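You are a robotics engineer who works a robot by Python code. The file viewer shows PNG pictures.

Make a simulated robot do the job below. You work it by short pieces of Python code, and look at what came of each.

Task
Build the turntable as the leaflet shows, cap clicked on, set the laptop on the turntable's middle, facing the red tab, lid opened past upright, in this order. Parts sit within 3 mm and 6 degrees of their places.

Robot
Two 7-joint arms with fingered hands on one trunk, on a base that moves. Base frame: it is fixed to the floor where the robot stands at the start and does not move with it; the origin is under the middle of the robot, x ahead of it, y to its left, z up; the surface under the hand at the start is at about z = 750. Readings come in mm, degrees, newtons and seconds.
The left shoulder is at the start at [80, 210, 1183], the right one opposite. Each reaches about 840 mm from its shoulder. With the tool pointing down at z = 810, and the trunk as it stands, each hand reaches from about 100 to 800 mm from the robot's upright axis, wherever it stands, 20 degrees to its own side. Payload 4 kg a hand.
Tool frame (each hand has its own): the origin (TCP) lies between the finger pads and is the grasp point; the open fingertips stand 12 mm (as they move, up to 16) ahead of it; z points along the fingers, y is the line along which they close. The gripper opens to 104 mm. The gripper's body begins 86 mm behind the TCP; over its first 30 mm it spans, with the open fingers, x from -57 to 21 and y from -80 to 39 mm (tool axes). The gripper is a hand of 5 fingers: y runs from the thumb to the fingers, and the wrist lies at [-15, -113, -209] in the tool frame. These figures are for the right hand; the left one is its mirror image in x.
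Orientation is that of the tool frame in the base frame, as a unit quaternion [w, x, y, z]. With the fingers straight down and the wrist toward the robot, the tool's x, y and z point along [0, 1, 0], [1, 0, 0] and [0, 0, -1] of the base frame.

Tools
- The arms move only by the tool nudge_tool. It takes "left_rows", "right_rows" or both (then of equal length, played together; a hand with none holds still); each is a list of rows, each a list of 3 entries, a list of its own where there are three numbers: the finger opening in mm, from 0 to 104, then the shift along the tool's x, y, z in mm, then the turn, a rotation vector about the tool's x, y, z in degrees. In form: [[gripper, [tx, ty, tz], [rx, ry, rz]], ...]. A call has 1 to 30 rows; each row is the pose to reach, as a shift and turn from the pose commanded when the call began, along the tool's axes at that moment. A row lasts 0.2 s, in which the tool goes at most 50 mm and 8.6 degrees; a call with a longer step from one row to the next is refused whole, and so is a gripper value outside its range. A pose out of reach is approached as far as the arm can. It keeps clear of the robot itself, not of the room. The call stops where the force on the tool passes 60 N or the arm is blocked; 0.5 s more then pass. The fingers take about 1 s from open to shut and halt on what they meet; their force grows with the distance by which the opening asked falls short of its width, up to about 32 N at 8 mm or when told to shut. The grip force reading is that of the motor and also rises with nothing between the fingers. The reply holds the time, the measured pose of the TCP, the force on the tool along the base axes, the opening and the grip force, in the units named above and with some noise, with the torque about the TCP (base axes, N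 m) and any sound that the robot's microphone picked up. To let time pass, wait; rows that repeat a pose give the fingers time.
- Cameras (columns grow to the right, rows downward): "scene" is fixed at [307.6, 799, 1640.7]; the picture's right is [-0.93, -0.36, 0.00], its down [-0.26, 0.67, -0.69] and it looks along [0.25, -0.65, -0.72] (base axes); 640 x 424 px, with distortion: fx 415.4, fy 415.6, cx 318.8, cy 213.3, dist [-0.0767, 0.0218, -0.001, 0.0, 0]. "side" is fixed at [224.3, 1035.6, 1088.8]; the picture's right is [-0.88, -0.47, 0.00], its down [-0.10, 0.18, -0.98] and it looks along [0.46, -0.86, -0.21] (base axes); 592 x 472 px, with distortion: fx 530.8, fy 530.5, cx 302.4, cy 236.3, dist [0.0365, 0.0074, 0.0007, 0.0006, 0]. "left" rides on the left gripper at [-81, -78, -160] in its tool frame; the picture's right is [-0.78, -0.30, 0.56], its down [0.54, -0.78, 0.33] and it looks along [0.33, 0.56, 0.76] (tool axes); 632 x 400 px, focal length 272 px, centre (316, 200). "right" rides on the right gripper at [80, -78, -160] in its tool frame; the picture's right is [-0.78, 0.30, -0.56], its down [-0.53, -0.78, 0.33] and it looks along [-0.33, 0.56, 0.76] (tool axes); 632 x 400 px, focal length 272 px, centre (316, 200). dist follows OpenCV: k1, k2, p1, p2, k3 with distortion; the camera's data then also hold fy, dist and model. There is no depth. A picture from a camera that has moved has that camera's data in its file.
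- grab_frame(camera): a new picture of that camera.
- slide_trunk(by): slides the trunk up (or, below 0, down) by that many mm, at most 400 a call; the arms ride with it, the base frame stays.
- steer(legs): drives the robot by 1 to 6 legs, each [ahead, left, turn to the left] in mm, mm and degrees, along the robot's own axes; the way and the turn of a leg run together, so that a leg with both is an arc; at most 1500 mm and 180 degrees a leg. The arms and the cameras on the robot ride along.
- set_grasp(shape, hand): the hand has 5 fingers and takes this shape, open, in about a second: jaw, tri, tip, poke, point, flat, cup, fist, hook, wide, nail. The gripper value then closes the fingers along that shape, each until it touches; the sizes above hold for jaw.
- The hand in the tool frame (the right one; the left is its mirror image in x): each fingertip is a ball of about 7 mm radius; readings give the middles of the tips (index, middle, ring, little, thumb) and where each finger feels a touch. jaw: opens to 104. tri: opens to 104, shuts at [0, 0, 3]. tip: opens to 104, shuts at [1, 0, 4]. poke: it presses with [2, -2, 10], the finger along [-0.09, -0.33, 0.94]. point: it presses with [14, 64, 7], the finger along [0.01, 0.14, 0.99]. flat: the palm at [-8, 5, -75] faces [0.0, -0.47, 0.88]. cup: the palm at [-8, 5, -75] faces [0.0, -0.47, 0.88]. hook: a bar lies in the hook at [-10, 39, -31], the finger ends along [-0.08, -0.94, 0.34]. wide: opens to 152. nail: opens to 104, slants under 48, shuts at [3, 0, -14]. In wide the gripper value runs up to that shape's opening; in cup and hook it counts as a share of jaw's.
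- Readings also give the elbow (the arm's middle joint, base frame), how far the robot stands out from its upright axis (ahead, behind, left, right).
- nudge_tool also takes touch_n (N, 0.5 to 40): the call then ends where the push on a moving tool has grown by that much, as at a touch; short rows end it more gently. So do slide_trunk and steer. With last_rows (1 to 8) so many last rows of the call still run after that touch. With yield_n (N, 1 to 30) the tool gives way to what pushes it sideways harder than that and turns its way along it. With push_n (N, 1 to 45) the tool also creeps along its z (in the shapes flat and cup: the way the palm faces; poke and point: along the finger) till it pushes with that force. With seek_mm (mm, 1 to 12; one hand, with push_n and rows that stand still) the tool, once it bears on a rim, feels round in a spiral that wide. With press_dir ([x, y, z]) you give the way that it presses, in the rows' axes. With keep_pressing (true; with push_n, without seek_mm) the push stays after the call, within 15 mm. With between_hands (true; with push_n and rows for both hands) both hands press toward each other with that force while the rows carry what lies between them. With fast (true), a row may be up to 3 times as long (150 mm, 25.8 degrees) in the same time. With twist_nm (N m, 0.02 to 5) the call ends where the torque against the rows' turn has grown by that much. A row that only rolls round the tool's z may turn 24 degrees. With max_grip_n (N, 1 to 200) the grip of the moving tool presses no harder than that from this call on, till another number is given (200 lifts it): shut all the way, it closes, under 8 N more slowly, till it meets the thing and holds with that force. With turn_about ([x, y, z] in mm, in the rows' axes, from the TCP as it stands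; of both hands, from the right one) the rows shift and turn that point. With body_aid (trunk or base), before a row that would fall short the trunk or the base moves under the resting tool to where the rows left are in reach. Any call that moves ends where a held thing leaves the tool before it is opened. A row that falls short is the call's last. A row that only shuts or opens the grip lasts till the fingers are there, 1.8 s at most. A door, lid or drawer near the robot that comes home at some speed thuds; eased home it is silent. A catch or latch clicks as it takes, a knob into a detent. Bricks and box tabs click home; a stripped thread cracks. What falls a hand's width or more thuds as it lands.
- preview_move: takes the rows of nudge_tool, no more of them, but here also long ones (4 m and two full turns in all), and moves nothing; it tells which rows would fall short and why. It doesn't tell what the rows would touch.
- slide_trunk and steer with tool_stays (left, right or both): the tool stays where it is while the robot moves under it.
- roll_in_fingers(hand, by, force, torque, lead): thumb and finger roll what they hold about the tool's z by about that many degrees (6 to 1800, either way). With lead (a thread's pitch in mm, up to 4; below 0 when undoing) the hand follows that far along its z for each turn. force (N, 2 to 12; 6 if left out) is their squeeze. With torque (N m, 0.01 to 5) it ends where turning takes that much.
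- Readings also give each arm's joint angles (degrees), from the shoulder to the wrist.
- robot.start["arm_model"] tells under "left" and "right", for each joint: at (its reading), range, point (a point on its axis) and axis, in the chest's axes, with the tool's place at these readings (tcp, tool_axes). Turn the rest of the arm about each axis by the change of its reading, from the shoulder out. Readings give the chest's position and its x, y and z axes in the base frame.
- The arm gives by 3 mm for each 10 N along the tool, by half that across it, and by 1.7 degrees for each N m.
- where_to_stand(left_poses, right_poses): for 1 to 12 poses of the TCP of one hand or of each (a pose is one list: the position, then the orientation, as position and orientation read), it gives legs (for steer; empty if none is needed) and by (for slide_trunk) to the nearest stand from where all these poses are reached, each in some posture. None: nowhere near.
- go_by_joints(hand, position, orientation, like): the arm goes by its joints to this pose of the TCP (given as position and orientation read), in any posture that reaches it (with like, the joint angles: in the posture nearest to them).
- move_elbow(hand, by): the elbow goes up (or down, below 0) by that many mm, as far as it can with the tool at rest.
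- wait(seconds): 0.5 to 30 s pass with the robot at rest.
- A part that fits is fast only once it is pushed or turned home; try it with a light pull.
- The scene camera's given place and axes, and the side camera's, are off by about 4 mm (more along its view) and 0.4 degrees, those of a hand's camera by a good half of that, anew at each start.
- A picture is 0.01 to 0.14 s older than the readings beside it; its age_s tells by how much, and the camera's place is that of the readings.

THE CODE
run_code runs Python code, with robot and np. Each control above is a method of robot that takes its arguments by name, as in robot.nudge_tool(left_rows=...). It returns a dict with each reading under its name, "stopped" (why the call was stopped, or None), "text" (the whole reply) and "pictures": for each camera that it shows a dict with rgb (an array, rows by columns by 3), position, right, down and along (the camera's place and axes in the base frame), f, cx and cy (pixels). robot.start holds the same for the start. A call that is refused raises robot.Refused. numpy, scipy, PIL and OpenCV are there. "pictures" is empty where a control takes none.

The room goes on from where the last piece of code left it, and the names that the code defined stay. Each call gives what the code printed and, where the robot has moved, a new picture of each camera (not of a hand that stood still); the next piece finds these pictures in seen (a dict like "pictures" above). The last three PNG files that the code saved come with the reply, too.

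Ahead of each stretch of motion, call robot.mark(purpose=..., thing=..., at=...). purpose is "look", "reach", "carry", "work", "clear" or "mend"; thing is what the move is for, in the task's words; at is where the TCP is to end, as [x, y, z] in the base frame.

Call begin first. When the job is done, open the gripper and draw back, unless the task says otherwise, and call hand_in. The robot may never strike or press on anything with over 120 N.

Request:
begin()

```text
The code runs in /workdir/runs/start0.
time: 0.0
left_position: [502.9, 133.5, 997.3]
left_orientation: [0.0, 0.707, 0.707, -0.001]
left_wrist_force: [0.3, -0.9, -1.3]
left_wrist_torque: [0.04, -0.02, -0.03]
left_gripper_width: 103.9
left_grasp_force: 0.1
left_shape: jaw
left_fingertips: [[-5.8, 58.1, 2.8], [11.8, 59.0, 4.1], [27.9, 59.8, 0.2], [43.0, 56.8, -18.3], [0.1, -59.4, 1.5]]
left_joint angles: [-7.4, 40.0, -4.7, 109.4, -4.5, -112.8, 8.9]
left_elbow: [257.7, 189.0, 939.4]
right_position: [504.7, -234.3, 1009.9]
right_orientation: [0.0, 0.707, 0.708, -0.001]
right_wrist_force: [0.4, -0.9, 0.1]
right_wrist_torque: [-0.02, -0.01, 0.01]
right_gripper_width: 103.7
right_grasp_force: 0.0
right_shape: jaw
right_fingertips: [[5.6, 58.4, 3.0], [-10.6, 58.7, 3.8], [-27.6, 59.0, 0.1], [-42.9, 57.1, -19.6], [0.1, -59.6, 2.1]]
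right_joint angles: [1.7, 42.5, 6.8, 109.8, 0.4, -115.3, -7.9]
right_elbow: [269.7, -213.5, 948.8]
trunk travel left (down, up): [-558.0, 282.0]
robot x, y, heading: [1.7, 1.6, -0.1]
stands out: [580.0, 270.0, 282.0, 297.0]
chest position: [3.1, 0.5, 1181.8]
chest axes: [[1.0, 0.0, -0.0027], [0.0, 1.0, 0.0002], [0.0027, -0.0002, 1.0]]
at 0 s; pictures: scene, right, left, side
```

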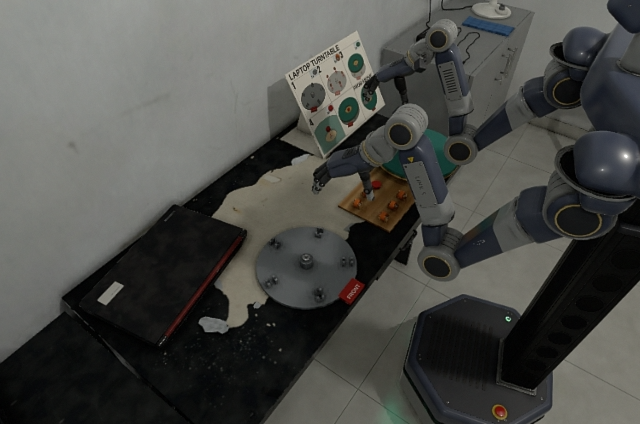

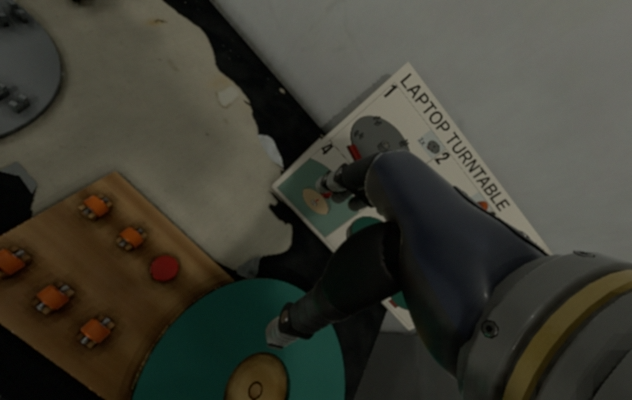

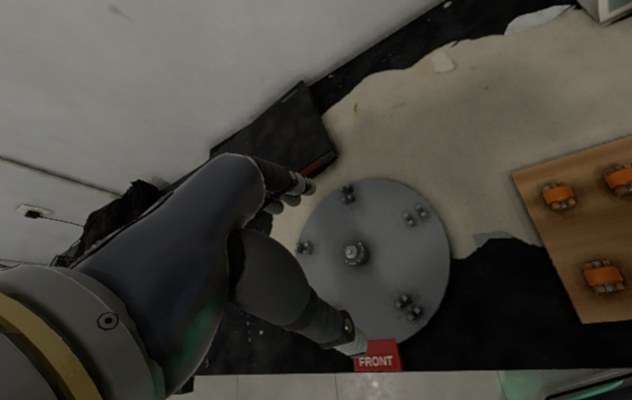

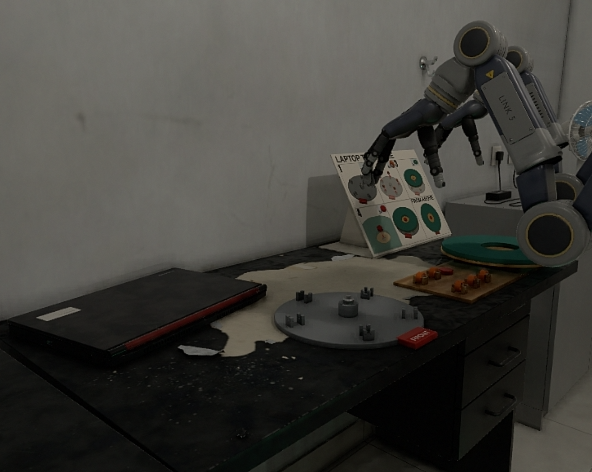

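```python
import numpy as np, cv2, os, json
from PIL import Image
print(os.getcwd())
st=robot.start
print(st.keys())
P=st['pictures']
for k,v in P.items():
    print(k,{a:(b if a!='rgb' else b.shape) for a,b in v.items()})
def crop(img,x0,y0,x1,y1,s,name,gain=1.0):
    c=img[y0:y1,x0:x1]
    c=cv2.resize(c,None,fx=s,fy=s,interpolation=cv2.INTER_CUBIC)
    c=np.clip(c.astype(float)*gain,0,255).astype(np.uint8)
    Image.fromarray(c).save(name)
crop(P['scene']['rgb'],270,20,400,170,7,'a.png',1.3)
crop(P['side']['rgb'],320,140,460,270,7,'b.png',1.3)
crop(P['right']['rgb'],260,50,560,340,3,'c.png',1.5)
print(st['arm_model'])
```

```text
/workdir/runs/start0
dict_keys(['stopped', 'text', 'time', 'left_position', 'left_orientation', 'left_wrist_force', 'left_wrist_torque', 'left_gripper_width', 'left_grasp_force', 'left_shape', 'left_fingertips', 'left_joint angles', 'left_elbow', 'right_position', 'right_orientation', 'right_wrist_force', 'right_wrist_torque', 'right_gripper_width', 'right_grasp_force', 'right_shape', 'right_fingertips', 'right_joint angles', 'right_elbow', 'trunk travel left (down, up)', 'robot x, y, heading', 'stands out', 'chest position', 'chest axes', 'pictures', 'arm_model'])
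scene {'position': array([ 307.6,  799. , 1640.7]), 'right': array([-0.9336, -0.3584,  0.    ]), 'down': array([-0.2583,  0.6727, -0.6934]), 'along': array([ 0.2485, -0.6473, -0.7205]), 'f': 415.4, 'cx': 318.8, 'cy': 213.3, 'fy': 415.6, 'dist': array([-0.0767,  0.0218, -0.001 ,  0.    ,  0.    ]), 'model': 'radial', 'age_s': 0.089, 'rgb': (424, 640, 3)}
right {'position': array([ 427.1, -153.3, 1172.4]), 'right': array([ 0.2975, -0.7755,  0.5568]), 'down': array([-0.7771, -0.5356, -0.3307]), 'along': array([ 0.5547, -0.3343, -0.762 ]), 'f': 271.7, 'cx': 316.0, 'cy': 200.0, 'age_s': 0.029, 'rgb': (400, 632, 3)}
left {'position': array([ 424.1,   51.7, 1156.3]), 'right': array([-0.2975, -0.7758, -0.5565]), 'down': array([-0.7777,  0.535 , -0.3301]), 'along': array([ 0.5537,  0.3345, -0.7625]), 'f': 271.7, 'cx': 316.0, 'cy': 200.0, 'age_s': 0.041, 'rgb': (400, 632, 3)}
side {'position': array([ 224.3, 1035.6, 1088.8]), 'right': array([-0.8833, -0.4688,  0.    ]), 'down': array([-0.0976,  0.1839, -0.9781]), 'along': array([ 0.4585, -0.8639, -0.2082]), 'f': 530.8, 'cx': 302.4, 'cy': 236.3, 'fy': 530.5, 'dist': array([0.0365, 0.0074, 0.0007, 0.0006, 0.    ]), 'model': 'radial', 'age_s': 0.07, 'rgb': (472, 592, 3)}
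{'left': {'at': [-7.37, 40.01, -4.74, 109.39, -4.51, -112.82, 8.87], 'range': [[-107.0, 107.0], [-66.0, 124.0], [-147.0, 147.0], [2.0, 147.0], [-164.0, 164.0], [-115.0, 115.0], [-172.0, 172.0]], 'point': [[76.6, 210.3, 70.3], [76.8, 210.3, 0.3], [134.4, 202.8, -68.5], [253.8, 189.1, -241.9], [283.9, 178.2, -149.2], [383.9, 149.2, 26.3], [426.2, 149.2, -29.4]], 'axis': [[-0.0027, 0.0002, 1.0], [-0.1283, -0.9917, -0.0001], [-0.6396, 0.0827, 0.7642], [-0.1905, -0.9802, -0.0533], [-0.4902, 0.1421, -0.86], [-0.1229, -0.988, -0.0931], [-0.6053, 0.0003, 0.796]], 'slides': [False, False, False, False, False, False, False], 'tcp': [498.2, 134.1, -182.5], 'tool_axes': [[0.0001, 1.0, -0.0003], [1.0, -0.0001, 0.0043], [0.0043, -0.0003, -1.0]]}, 'right': {'at': [1.67, 42.53, 6.79, 109.77, 0.38, -115.3, -7.93], 'range': [[-107.0, 107.0], [-66.0, 124.0], [-147.0, 147.0], [2.0, 147.0], [-164.0, 164.0], [-115.0, 115.0], [-172.0, 172.0]], 'point': [[76.6, -209.7, 70.4], [76.8, -209.7, 0.4], [137.8, -211.5, -65.8], [265.6, -212.9, -233.6], [291.5, -223.5, -139.7], [384.2, -248.9, 40.3], [426.6, -248.9, -15.4]], 'axis': [[0.0027, -0.0002, -1.0], [-0.0292, -0.9996, 0.0002], [0.6777, -0.0199, -0.7351], [-0.1159, -0.99, -0.08], [0.4542, -0.1244, 0.8822], [-0.11, -0.9905, -0.083], [0.6052, -0.0005, -0.7961]], 'slides': [False, False, False, False, False, False, False], 'tcp': [498.6, -234.0, -168.4], 'tool_axes': [[0.0002, 1.0, -0.0005], [1.0, -0.0002, 0.0043], [0.0043, -0.0005, -1.0]]}}
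at 0 s; pictures: a.png, b.png, c.png
```

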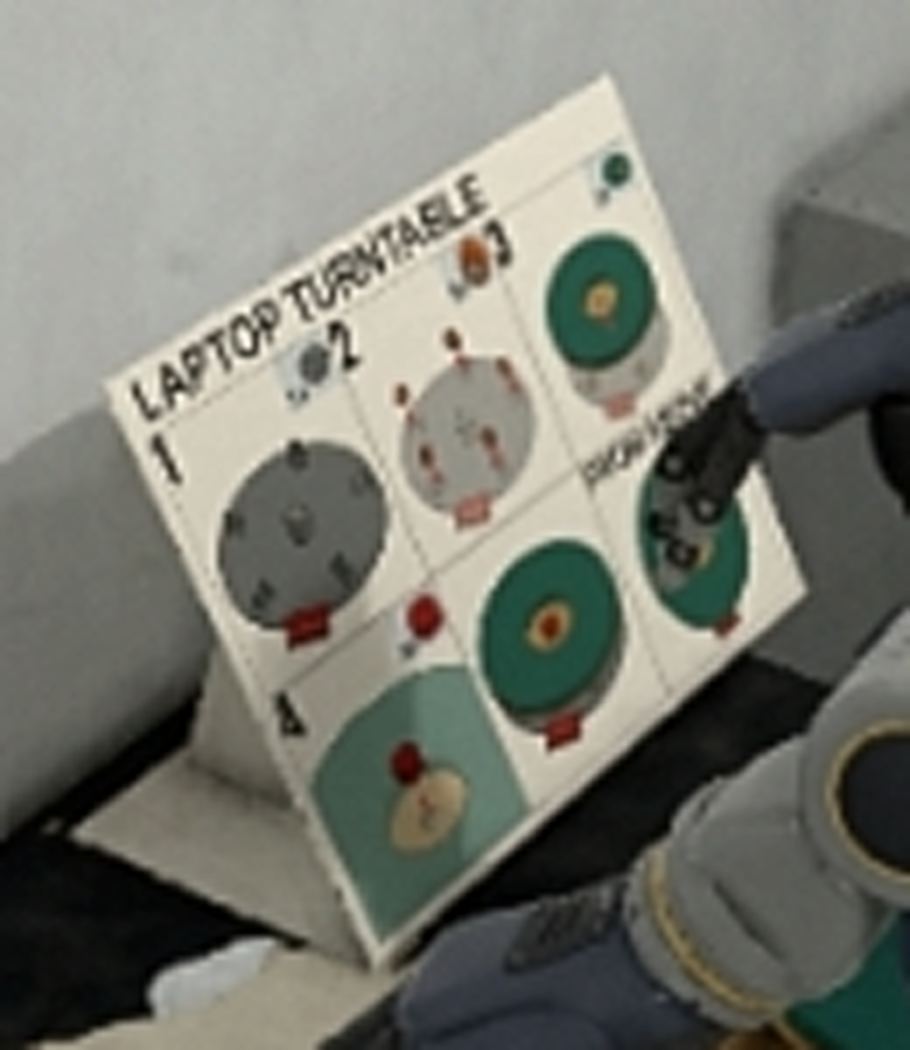

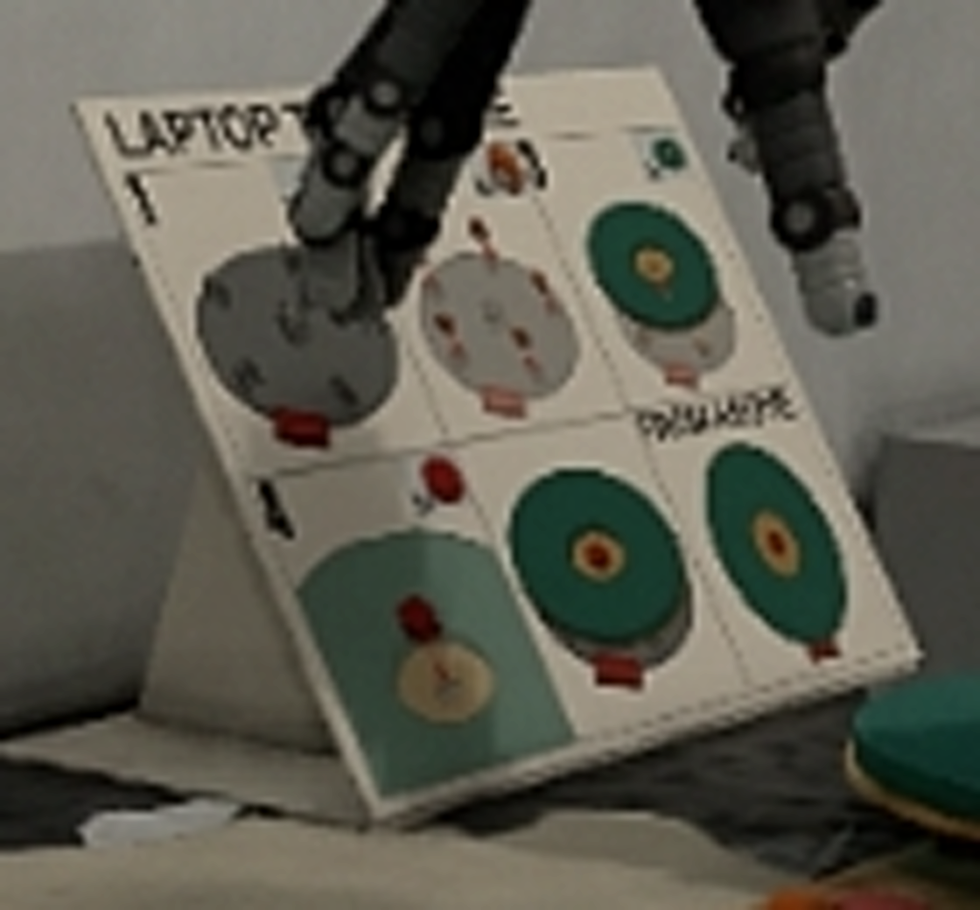

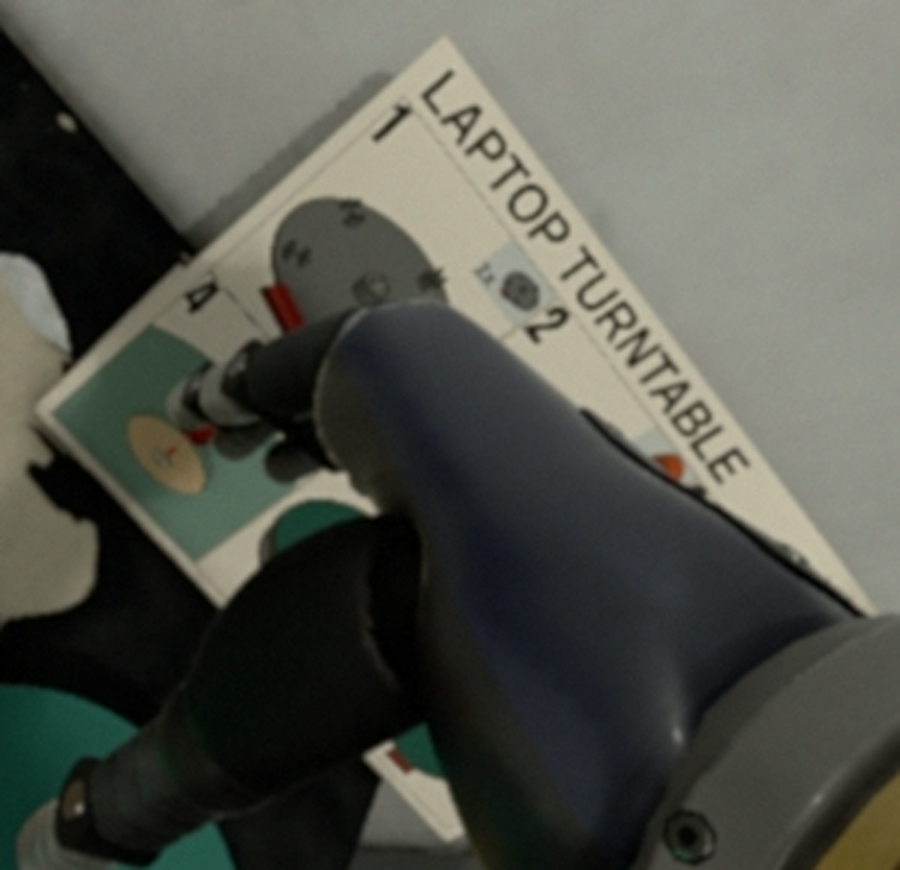

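```python
def grab(cam,n=6):
    ims=[];p=None
    for i in range(n):
        r=robot.grab_frame(camera=cam)
        p=r['pictures'][cam]
        ims.append(p['rgb'].astype(float))
    p=dict(p); p['rgb']=np.mean(ims,0)
    return p
G0={c:grab(c,8) for c in ['scene','side','left','right']}
def crop(img,x0,y0,x1,y1,s,name,gain=1.0,gamma=1.0,grid=None):
    c=img[y0:y1,x0:x1].astype(np.float32)
    c=cv2.resize(c,None,fx=s,fy=s,interpolation=cv2.INTER_CUBIC)
    c=np.clip(255*(np.clip(c*gain,0,255)/255)**gamma,0,255).astype(np.uint8).copy()
    if grid:
        for x in range((x0//grid+1)*grid,x1,grid):
            X=int((x-x0+0.5)*s); cv2.line(c,(X,0),(X,8),(255,255,0),1); cv2.putText(c,str(x),(X-12,20),0,0.4,(255,255,0),1)
        for y in range((y0//grid+1)*grid,y1,grid):
            Y=int((y-y0+0.5)*s); cv2.line(c,(0,Y),(8,Y),(255,255,0),1); cv2.putText(c,str(y),(10,Y+4),0,0.4,(255,255,0),1)
    Image.fromarray(c).save(name)
    return c
crop(G0['side']['rgb'],265,270,445,360,7,'a.png',1.6,0.8,10)
crop(G0['side']['rgb'],385,225,565,315,7,'b.png',1.6,0.8,10)
crop(G0['left']['rgb'],280,165,470,385,5,'c.png',1.6,0.8,10)
```

```text
at 0 s; pictures: a.png, b.png, c.png
```

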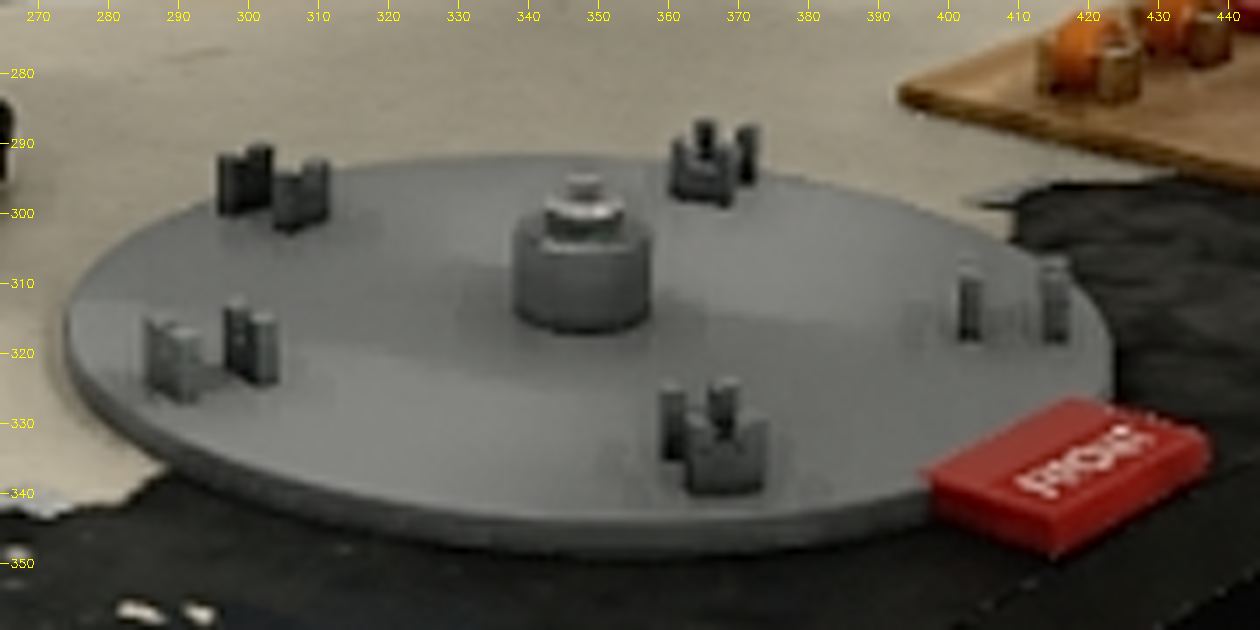

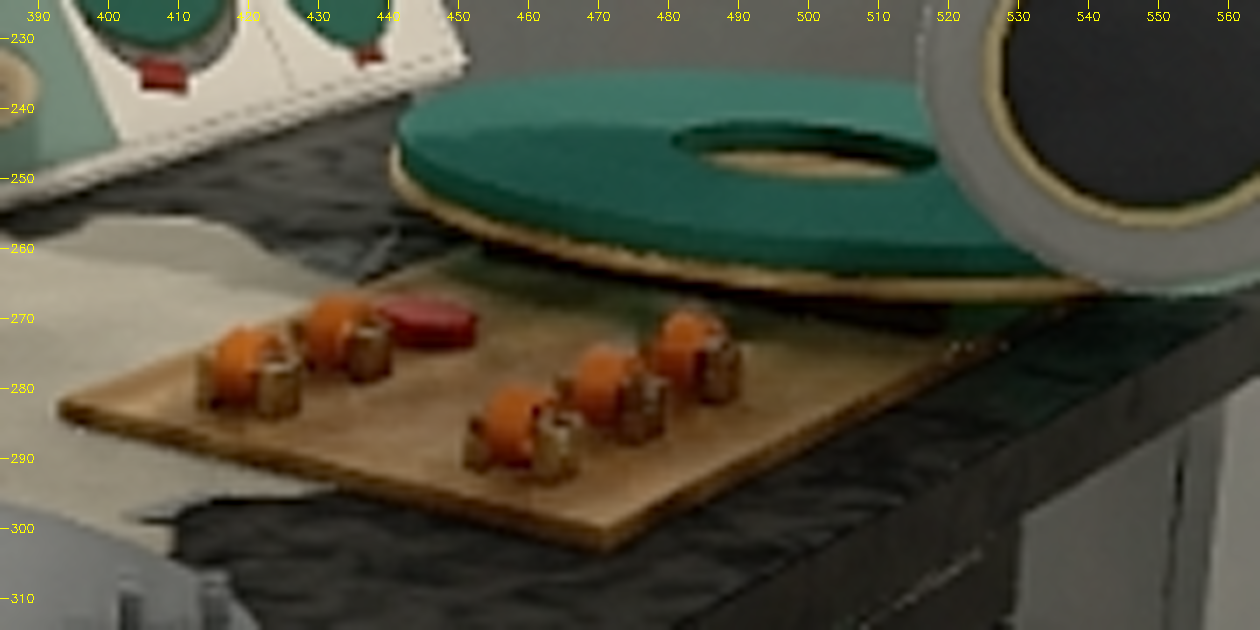

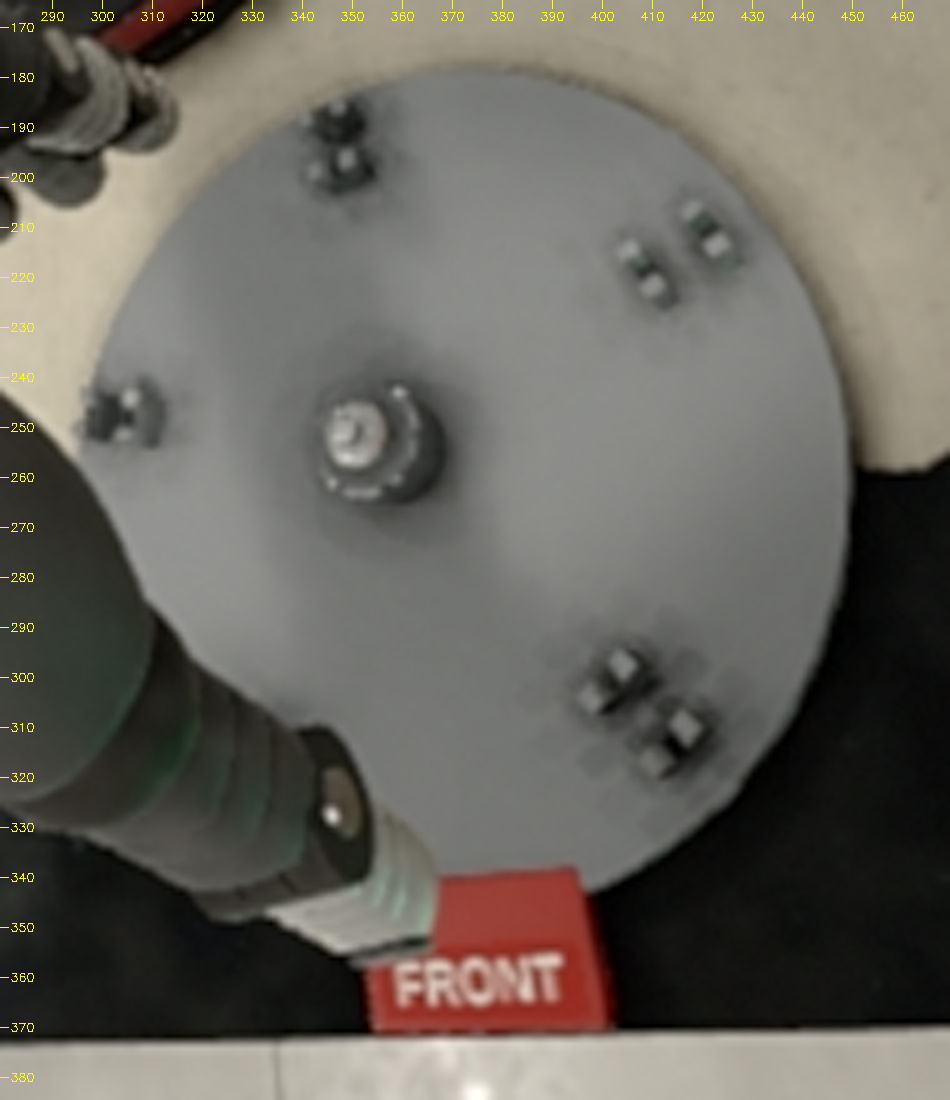

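```python
crop(G0['right']['rgb'],0,165,200,365,5,'a.png',1.8,0.8,10)
crop(G0['left']['rgb'],500,130,632,330,6,'b.png',1.8,0.8,10)
crop(G0['scene']['rgb'],50,150,430,360,3.5,'c.png',1.8,0.7,20)
```

```text
at 0 s; pictures: a.png, b.png, c.png
```

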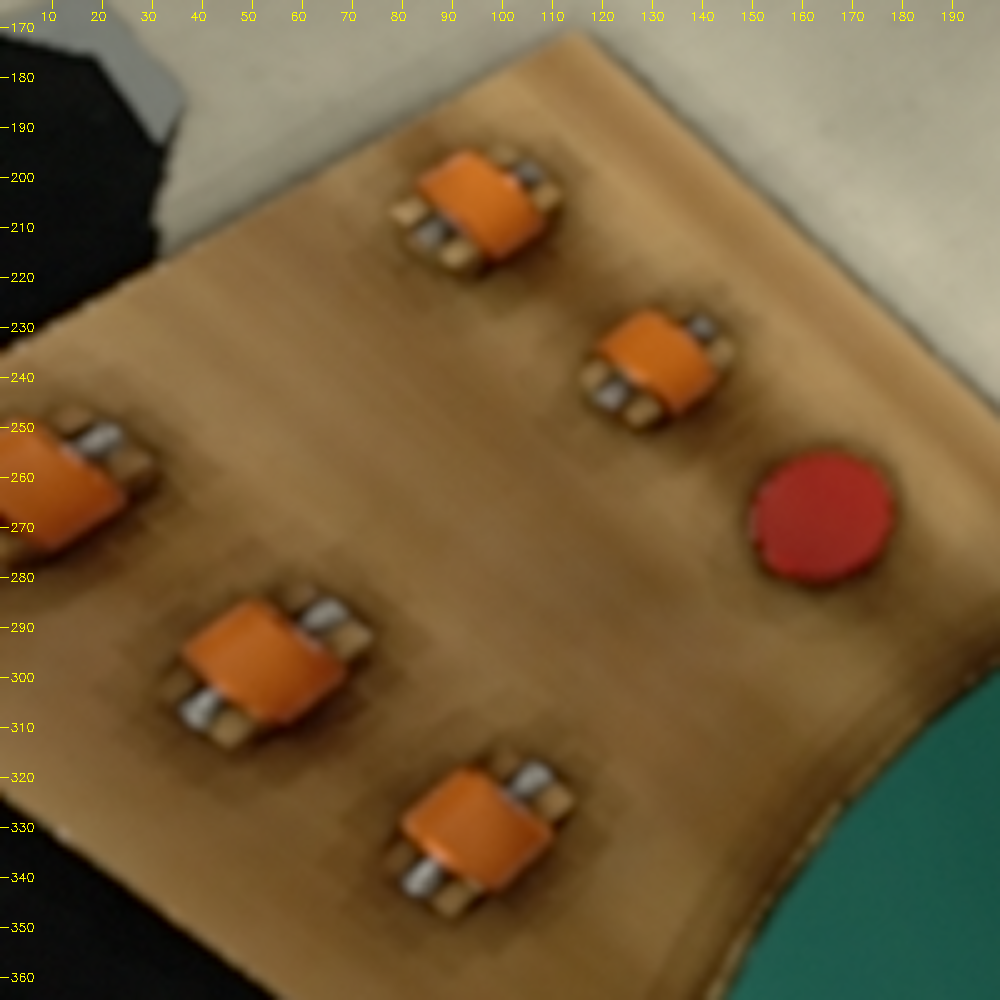

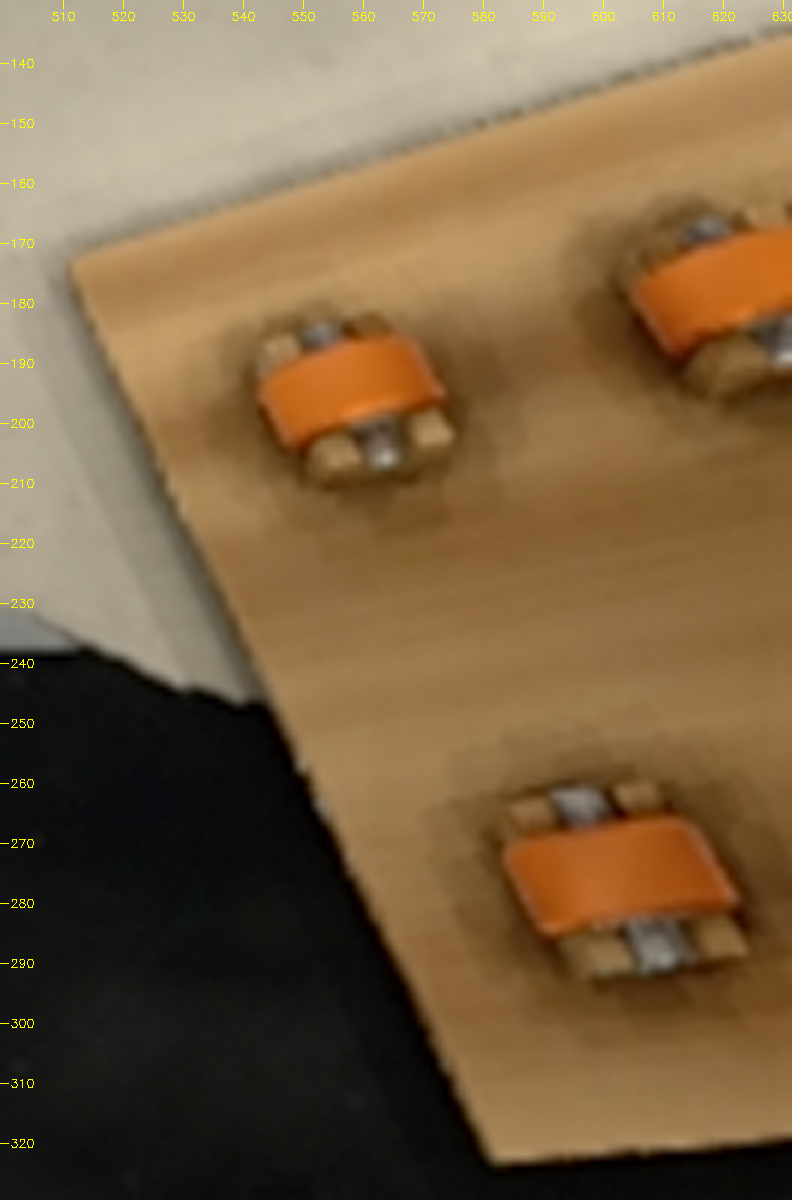

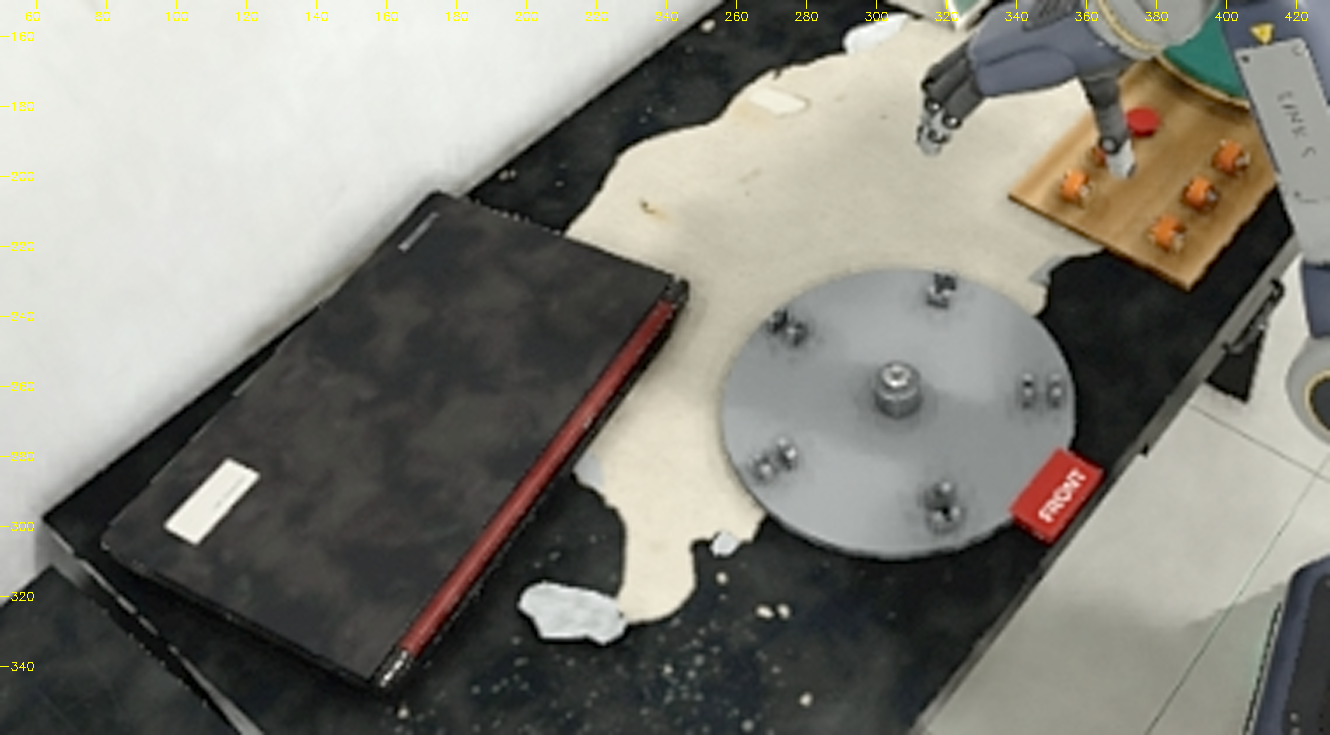

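```python
from scipy.spatial.transform import Rotation as Rot
from scipy.optimize import least_squares
def camR(p):
    R=np.array([p['right'],p['down'],p['along']],float)
    U,_,Vt=np.linalg.svd(R); return U@Vt
def Kd(p):
    K=np.array([[p['f'],0,p['cx']],[0,p.get('fy',p['f']),p['cy']],[0,0,1.]])
    return K,np.array(p.get('dist',np.zeros(5)),float)
def proj(p,X):
    X=np.atleast_2d(np.array(X,float)); R=camR(p); K,d=Kd(p)
    Xc=(X-np.array(p['position']))@R.T
    uv,_=cv2.projectPoints(Xc.reshape(-1,1,3),np.zeros(3),np.zeros(3),K,d)
    return uv.reshape(-1,2)
def ray(p,uv):
    K,d=Kd(p)
    n=cv2.undistortPoints(np.array(uv,float).reshape(-1,1,2),K,d).reshape(-1,2)
    v=np.c_[n,np.ones(len(n))]@camR(p)
    return v/np.linalg.norm(v,axis=1,keepdims=True)
def onz(p,uv,z):
    v=ray(p,uv); o=np.array(p['position'],float)
    t=(z-o[2])/v[:,2]
    return o+v*t[:,None]
def tri(obs):
    A=np.zeros((3,3));b=np.zeros(3)
    for p,uv in obs:
        v=ray(p,uv)[0]; M=np.eye(3)-np.outer(v,v); A+=M; b+=M@np.array(p['position'])
    X=np.linalg.solve(A,b)
    return X,[np.round(proj(p,X)[0]-np.array(uv),1) for p,uv in obs]
np.set_printoptions(precision=1,suppress=True,linewidth=160)
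crop(G0['side']['rgb'],0,255,280,385,4.8,'a.png',2.5,0.6,20)
crop(G0['left']['rgb'],190,70,360,200,7,'b.png',2.5,0.6,10)
crop(G0['scene']['rgb'],55,190,260,360,6,'c.png',2.5,0.6,10)
S,D,L,Rr=G0['scene'],G0['side'],G0['left'],G0['right']
print('post top',tri([(S,(305.7,256)),(D,(347.7,295)),(L,(349.3,251))]))
print('tray corner',tri([(S,(337.5,205.5)),(D,(393,282)),(L,(511,173)),(Rr,(115,171))]))
print('tray corner2',tri([(S,(389,231)),(D,(471,301)),(L,(581.5,323.5))]))
print('cap',tri([(S,(376,183.5)),(D,(445,269)),(Rr,(163.5,268))]))
```

```text
post top (array([578.4, 191.2, 787.9]), [array([-0.4,  0.7]), array([ 1. , -0.6]), array([ 0.2, -0.9])])
tray corner (array([575.1, -46.6, 751.8]), [array([-1. ,  0.7]), array([-0.5, -1.8]), array([-1. , -0.6]), array([-1.1,  4.5])])
tray corner2 (array([400. ,  -1.2, 749.8]), [array([0.1, 1.8]), array([ 0. , -1.7]), array([ 1.8, -2.1])])
cap (array([ 491. , -167.9,  763.2]), [array([-1.4,  1.4]), array([-0.3, -1.9]), array([0.1, 4.1])])
at 0 s; pictures: a.png, b.png, c.png
```

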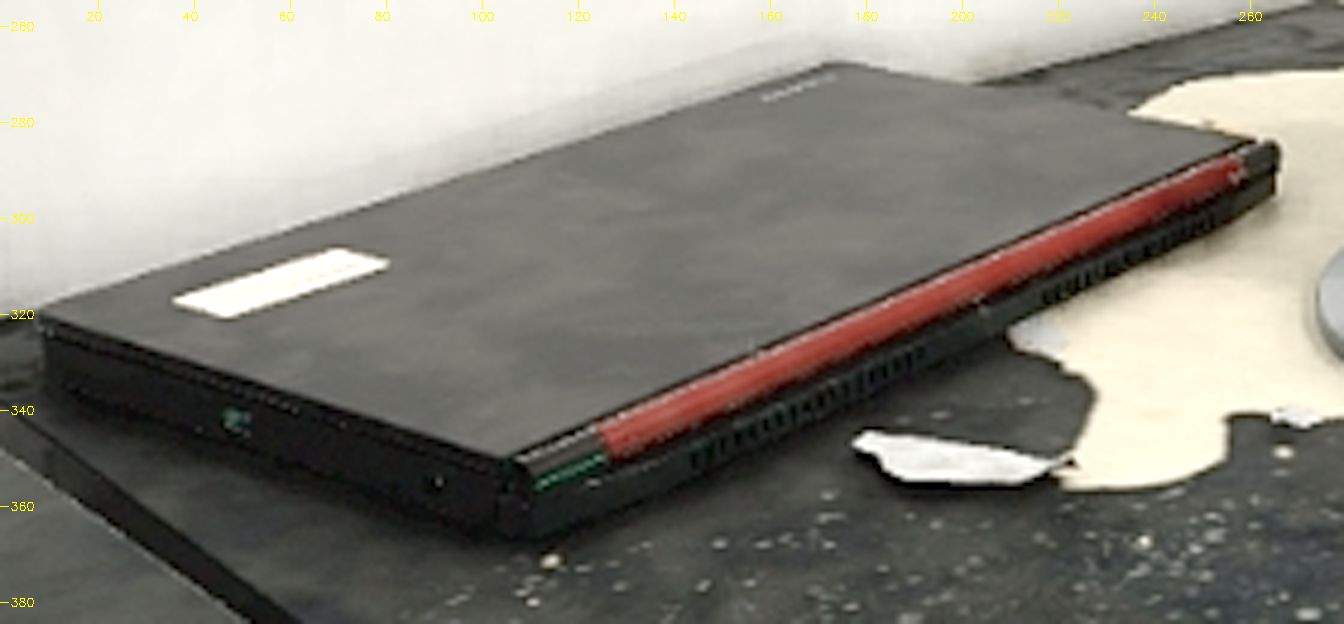

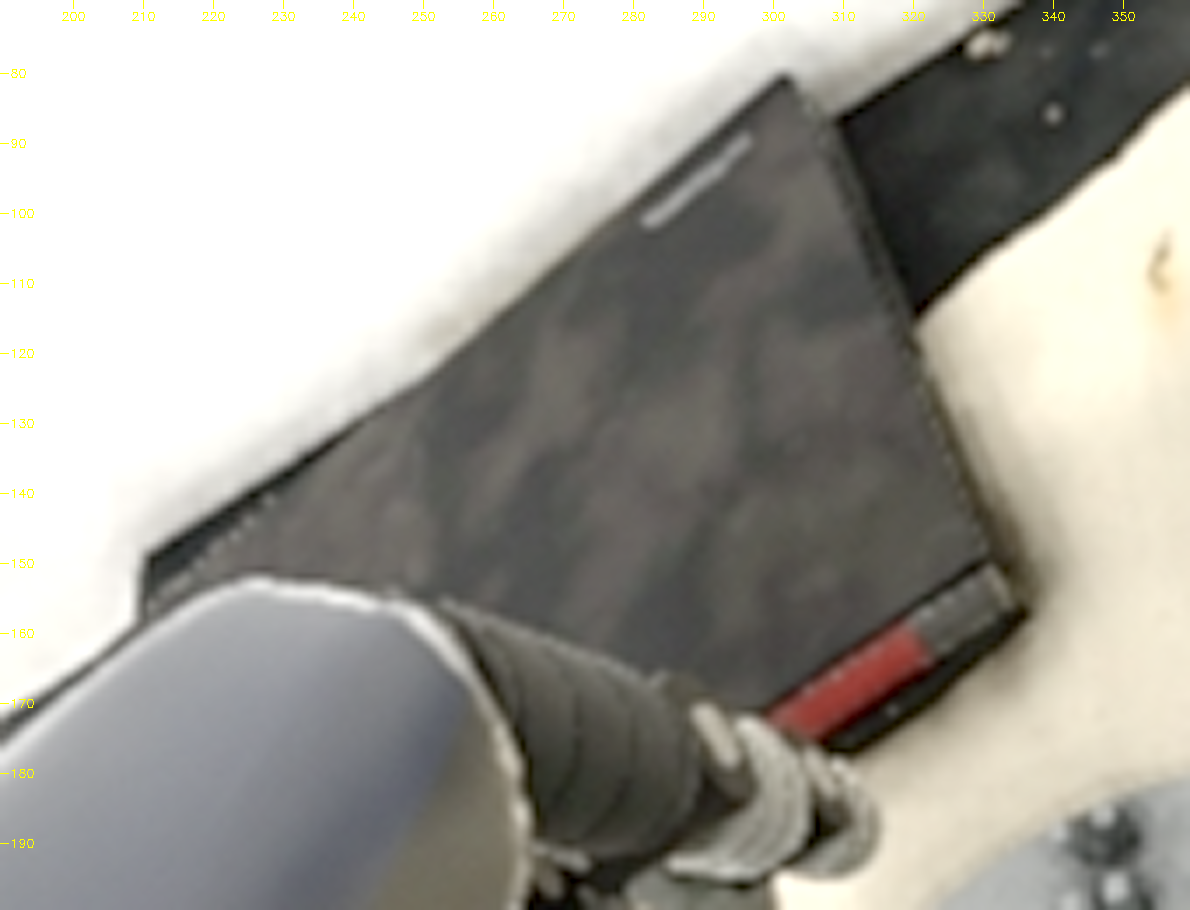

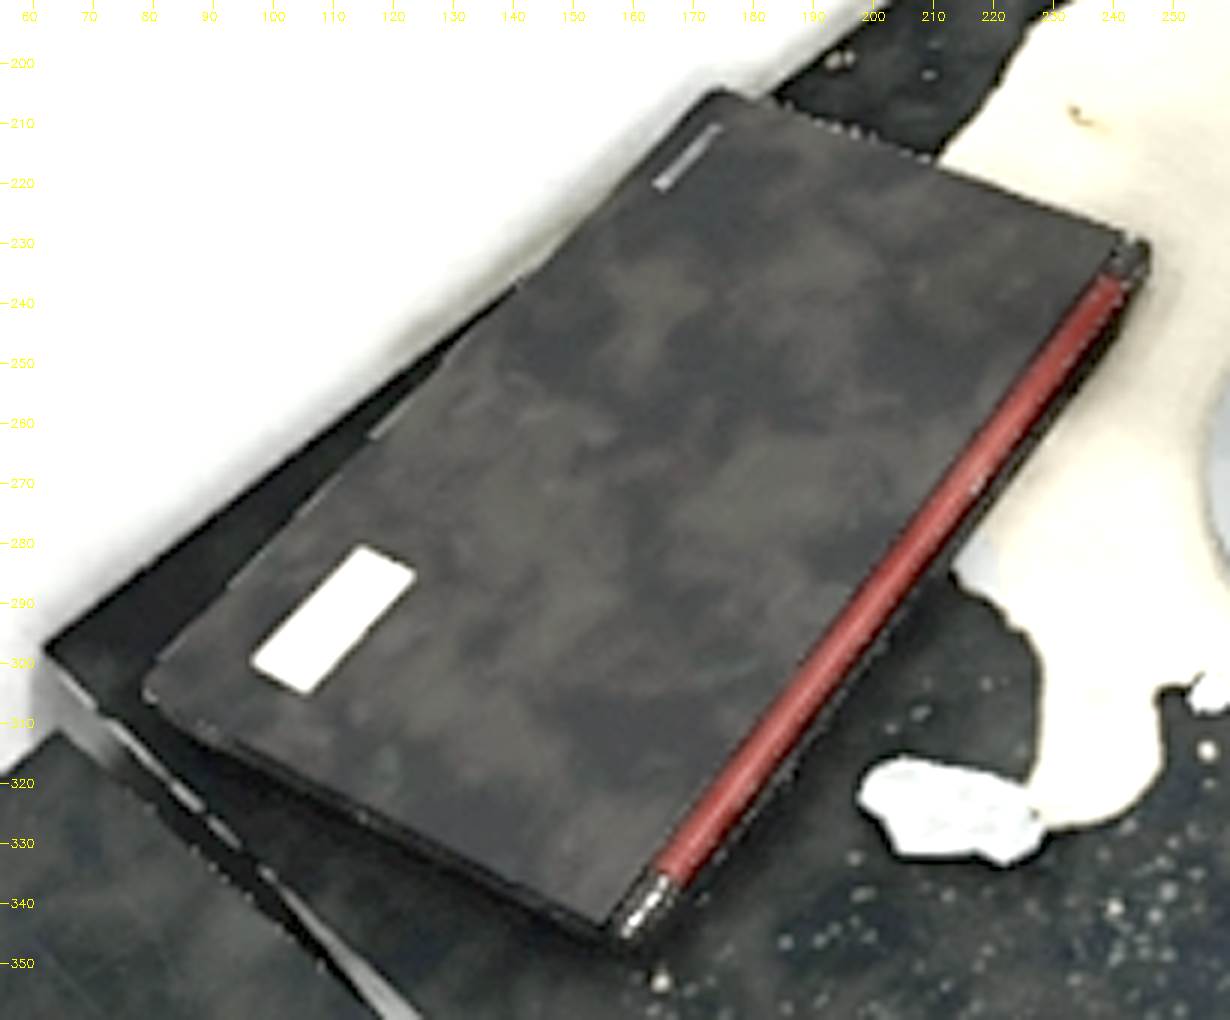

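```python
def ortho(p,x0,x1,y0,y1,z,s=1.0,gain=1.8,gamma=0.7,grid=50,name=None):
    # image up = +x, image left = +y
    H=int((x1-x0)*s);W=int((y1-y0)*s)
    xs=x1-(np.arange(H)+0.5)/s; ys=y1-(np.arange(W)+0.5)/s
    X,Y=np.meshgrid(xs,ys,indexing='ij')
    Pw=np.stack([X,Y,np.full_like(X,z)],-1).reshape(-1,3)
    Xc=(Pw-np.array(p['position']))@camR(p).T
    K,d=Kd(p)
    a=Xc[:,0]/Xc[:,2];b=Xc[:,1]/Xc[:,2];r2=a*a+b*b
    k=1+d[0]*r2+d[1]*r2*r2+d[4]*r2**3
    a2=a*k+2*d[2]*a*b+d[3]*(r2+2*a*a); b2=b*k+d[2]*(r2+2*b*b)+2*d[3]*a*b
    u=K[0,0]*a2+K[0,2];v=K[1,1]*b2+K[1,2]
    u[Xc[:,2]<1]=-100
    im=cv2.remap(p['rgb'].astype(np.float32),u.reshape(H,W).astype(np.float32),v.reshape(H,W).astype(np.float32),cv2.INTER_CUBIC)
    im=np.clip(255*(np.clip(im*gain,0,255)/255)**gamma,0,255).astype(np.uint8).copy()
    if grid:
        for x in range(int(np.ceil(x0/grid))*grid,int(x1),grid):
            r=int((x1-x)*s); cv2.line(im,(0,r),(10,r),(255,255,0),1); cv2.putText(im,str(x),(12,r+4),0,0.4,(255,255,0),1)
            for y in range(int(np.ceil(y0/grid))*grid,int(y1),grid):
                c=int((y1-y)*s); cv2.circle(im,(c,r),1,(0,255,255),-1)
        for y in range(int(np.ceil(y0/grid))*grid,int(y1),grid):
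            c=int((y1-y)*s); cv2.line(im,(c,0),(c,10),(255,255,0),1); cv2.putText(im,str(y),(c-12,22),0,0.4,(255,255,0),1)
    if name: Image.fromarray(im).save(name)
    return im
ortho(S,200,1150,-600,900,748,0.9,name='a.png')
ortho(L,300,1100,-300,700,748,1.2,name='b.png')
ortho(Rr,300,900,-600,300,748,1.3,name='c.png')
print(tri([(S,(174,204)),(D,(173,267)),(L,(301.5,80))]))
print(tri([(S,(243,228.5)),(D,(261,283.5)),(L,(330.5,149.5))]))
print(tri([(S,(155.5,343)),(D,(104,350))]))
print(tri([(S,(78,304)),(D,(7,319))]))
print('spots',tri([(S,(164.6,353)),(D,(114.3,371.5))]),tri([(S,(255.6,314.5)),(D,(267,349))]))
```

```text
(array([1026.8,  142.2,  770.5]), [array([-1. ,  1.2]), array([ 1.5, -0.4]), array([ 0.1, -0.9])])
(array([786.2, 152.8, 769.6]), [array([-0.7,  1.1]), array([ 1.1, -0.8]), array([ 0.4, -0.8])])
(array([811.2, 532.7, 767.9]), [array([-1.5,  0.4]), array([2.4, 0.1])])
(array([1052.1,  519.2,  768.7]), [array([-0.6,  0.2]), array([1. , 0.1])])
spots (array([791.1, 536.5, 740.8]), [array([-0.9,  0.2]), array([1.5, 0. ])]) (array([641.1, 366.8, 739. ]), [array([-0.6,  0.1]), array([0.9, 0.1])])
at 0 s; pictures: a.png, b.png, c.png
```

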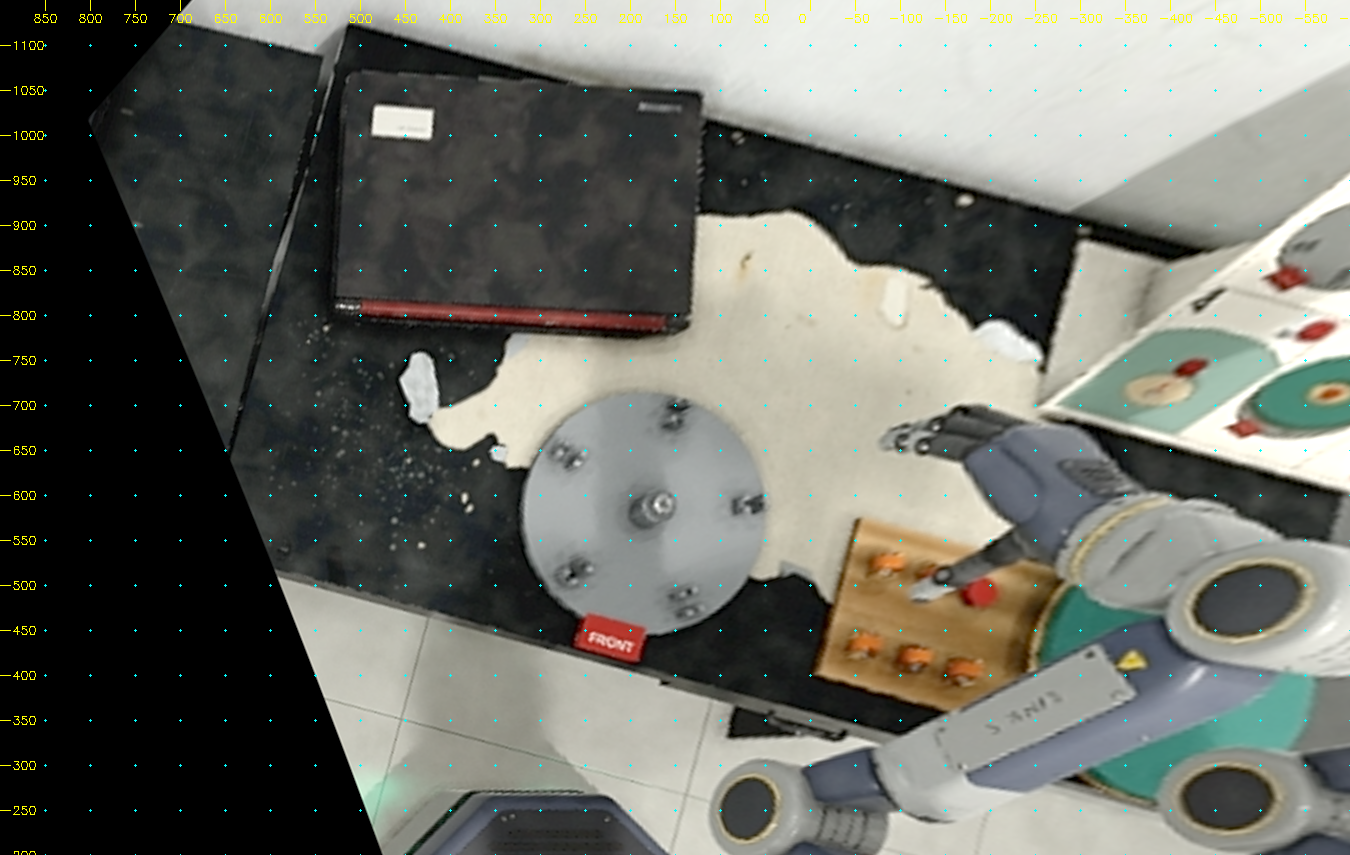

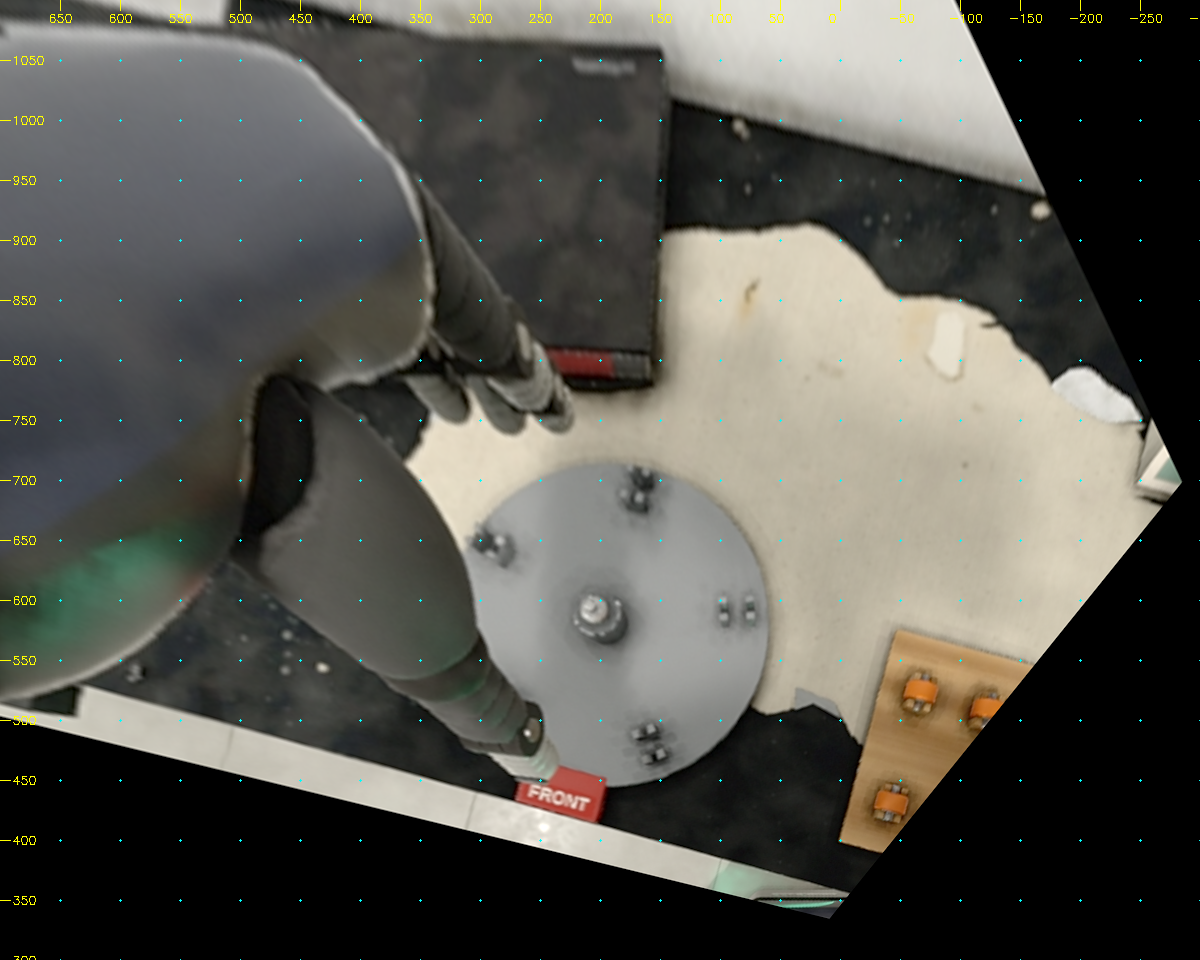

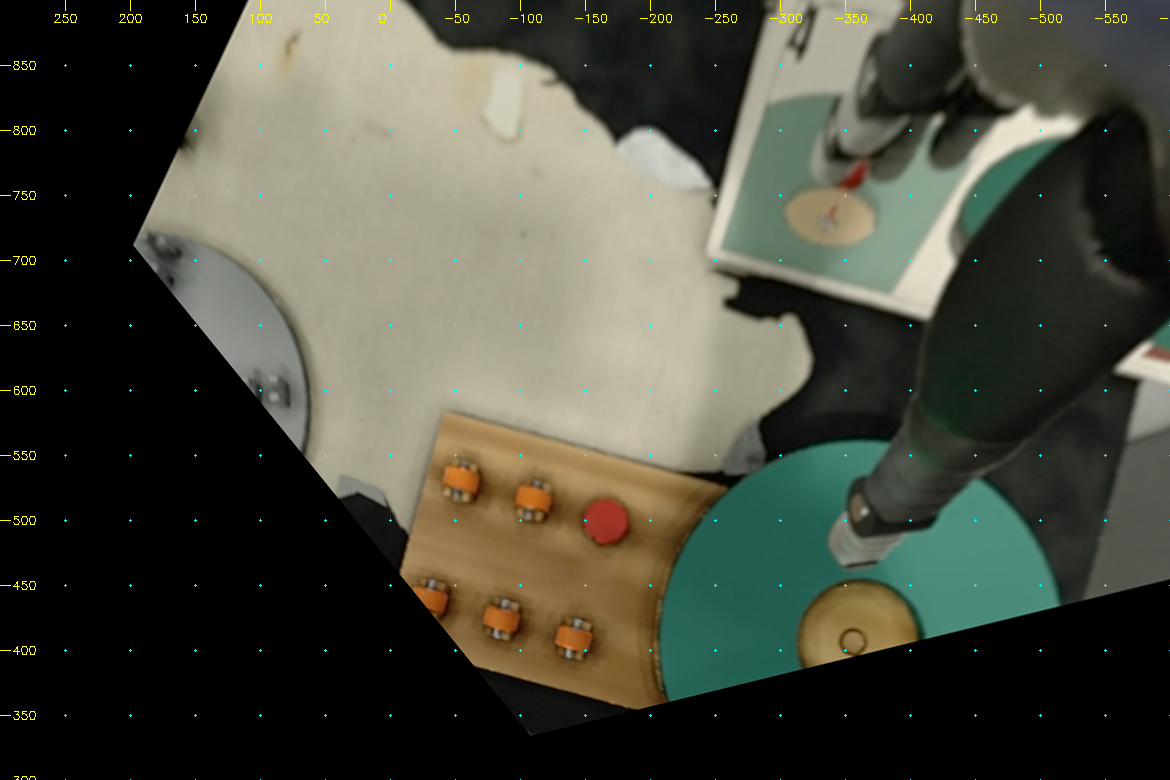

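```python
crop(G0['side']['rgb'],200,220,592,472,3.2,'a.png',2.5,0.6,20)
crop(G0['scene']['rgb'],230,150,640,424,3.0,'b.png',2.0,0.65,20)
ortho(S,-500,700,-700,800,0,0.8,name='c.png',grid=100)
print(robot.where_to_stand.__doc__)
print([m for m in dir(robot) if not m.startswith('_')])
```

```text
None
['Refused', 'start']
at 0 s; pictures: a.png, b.png, c.png
```

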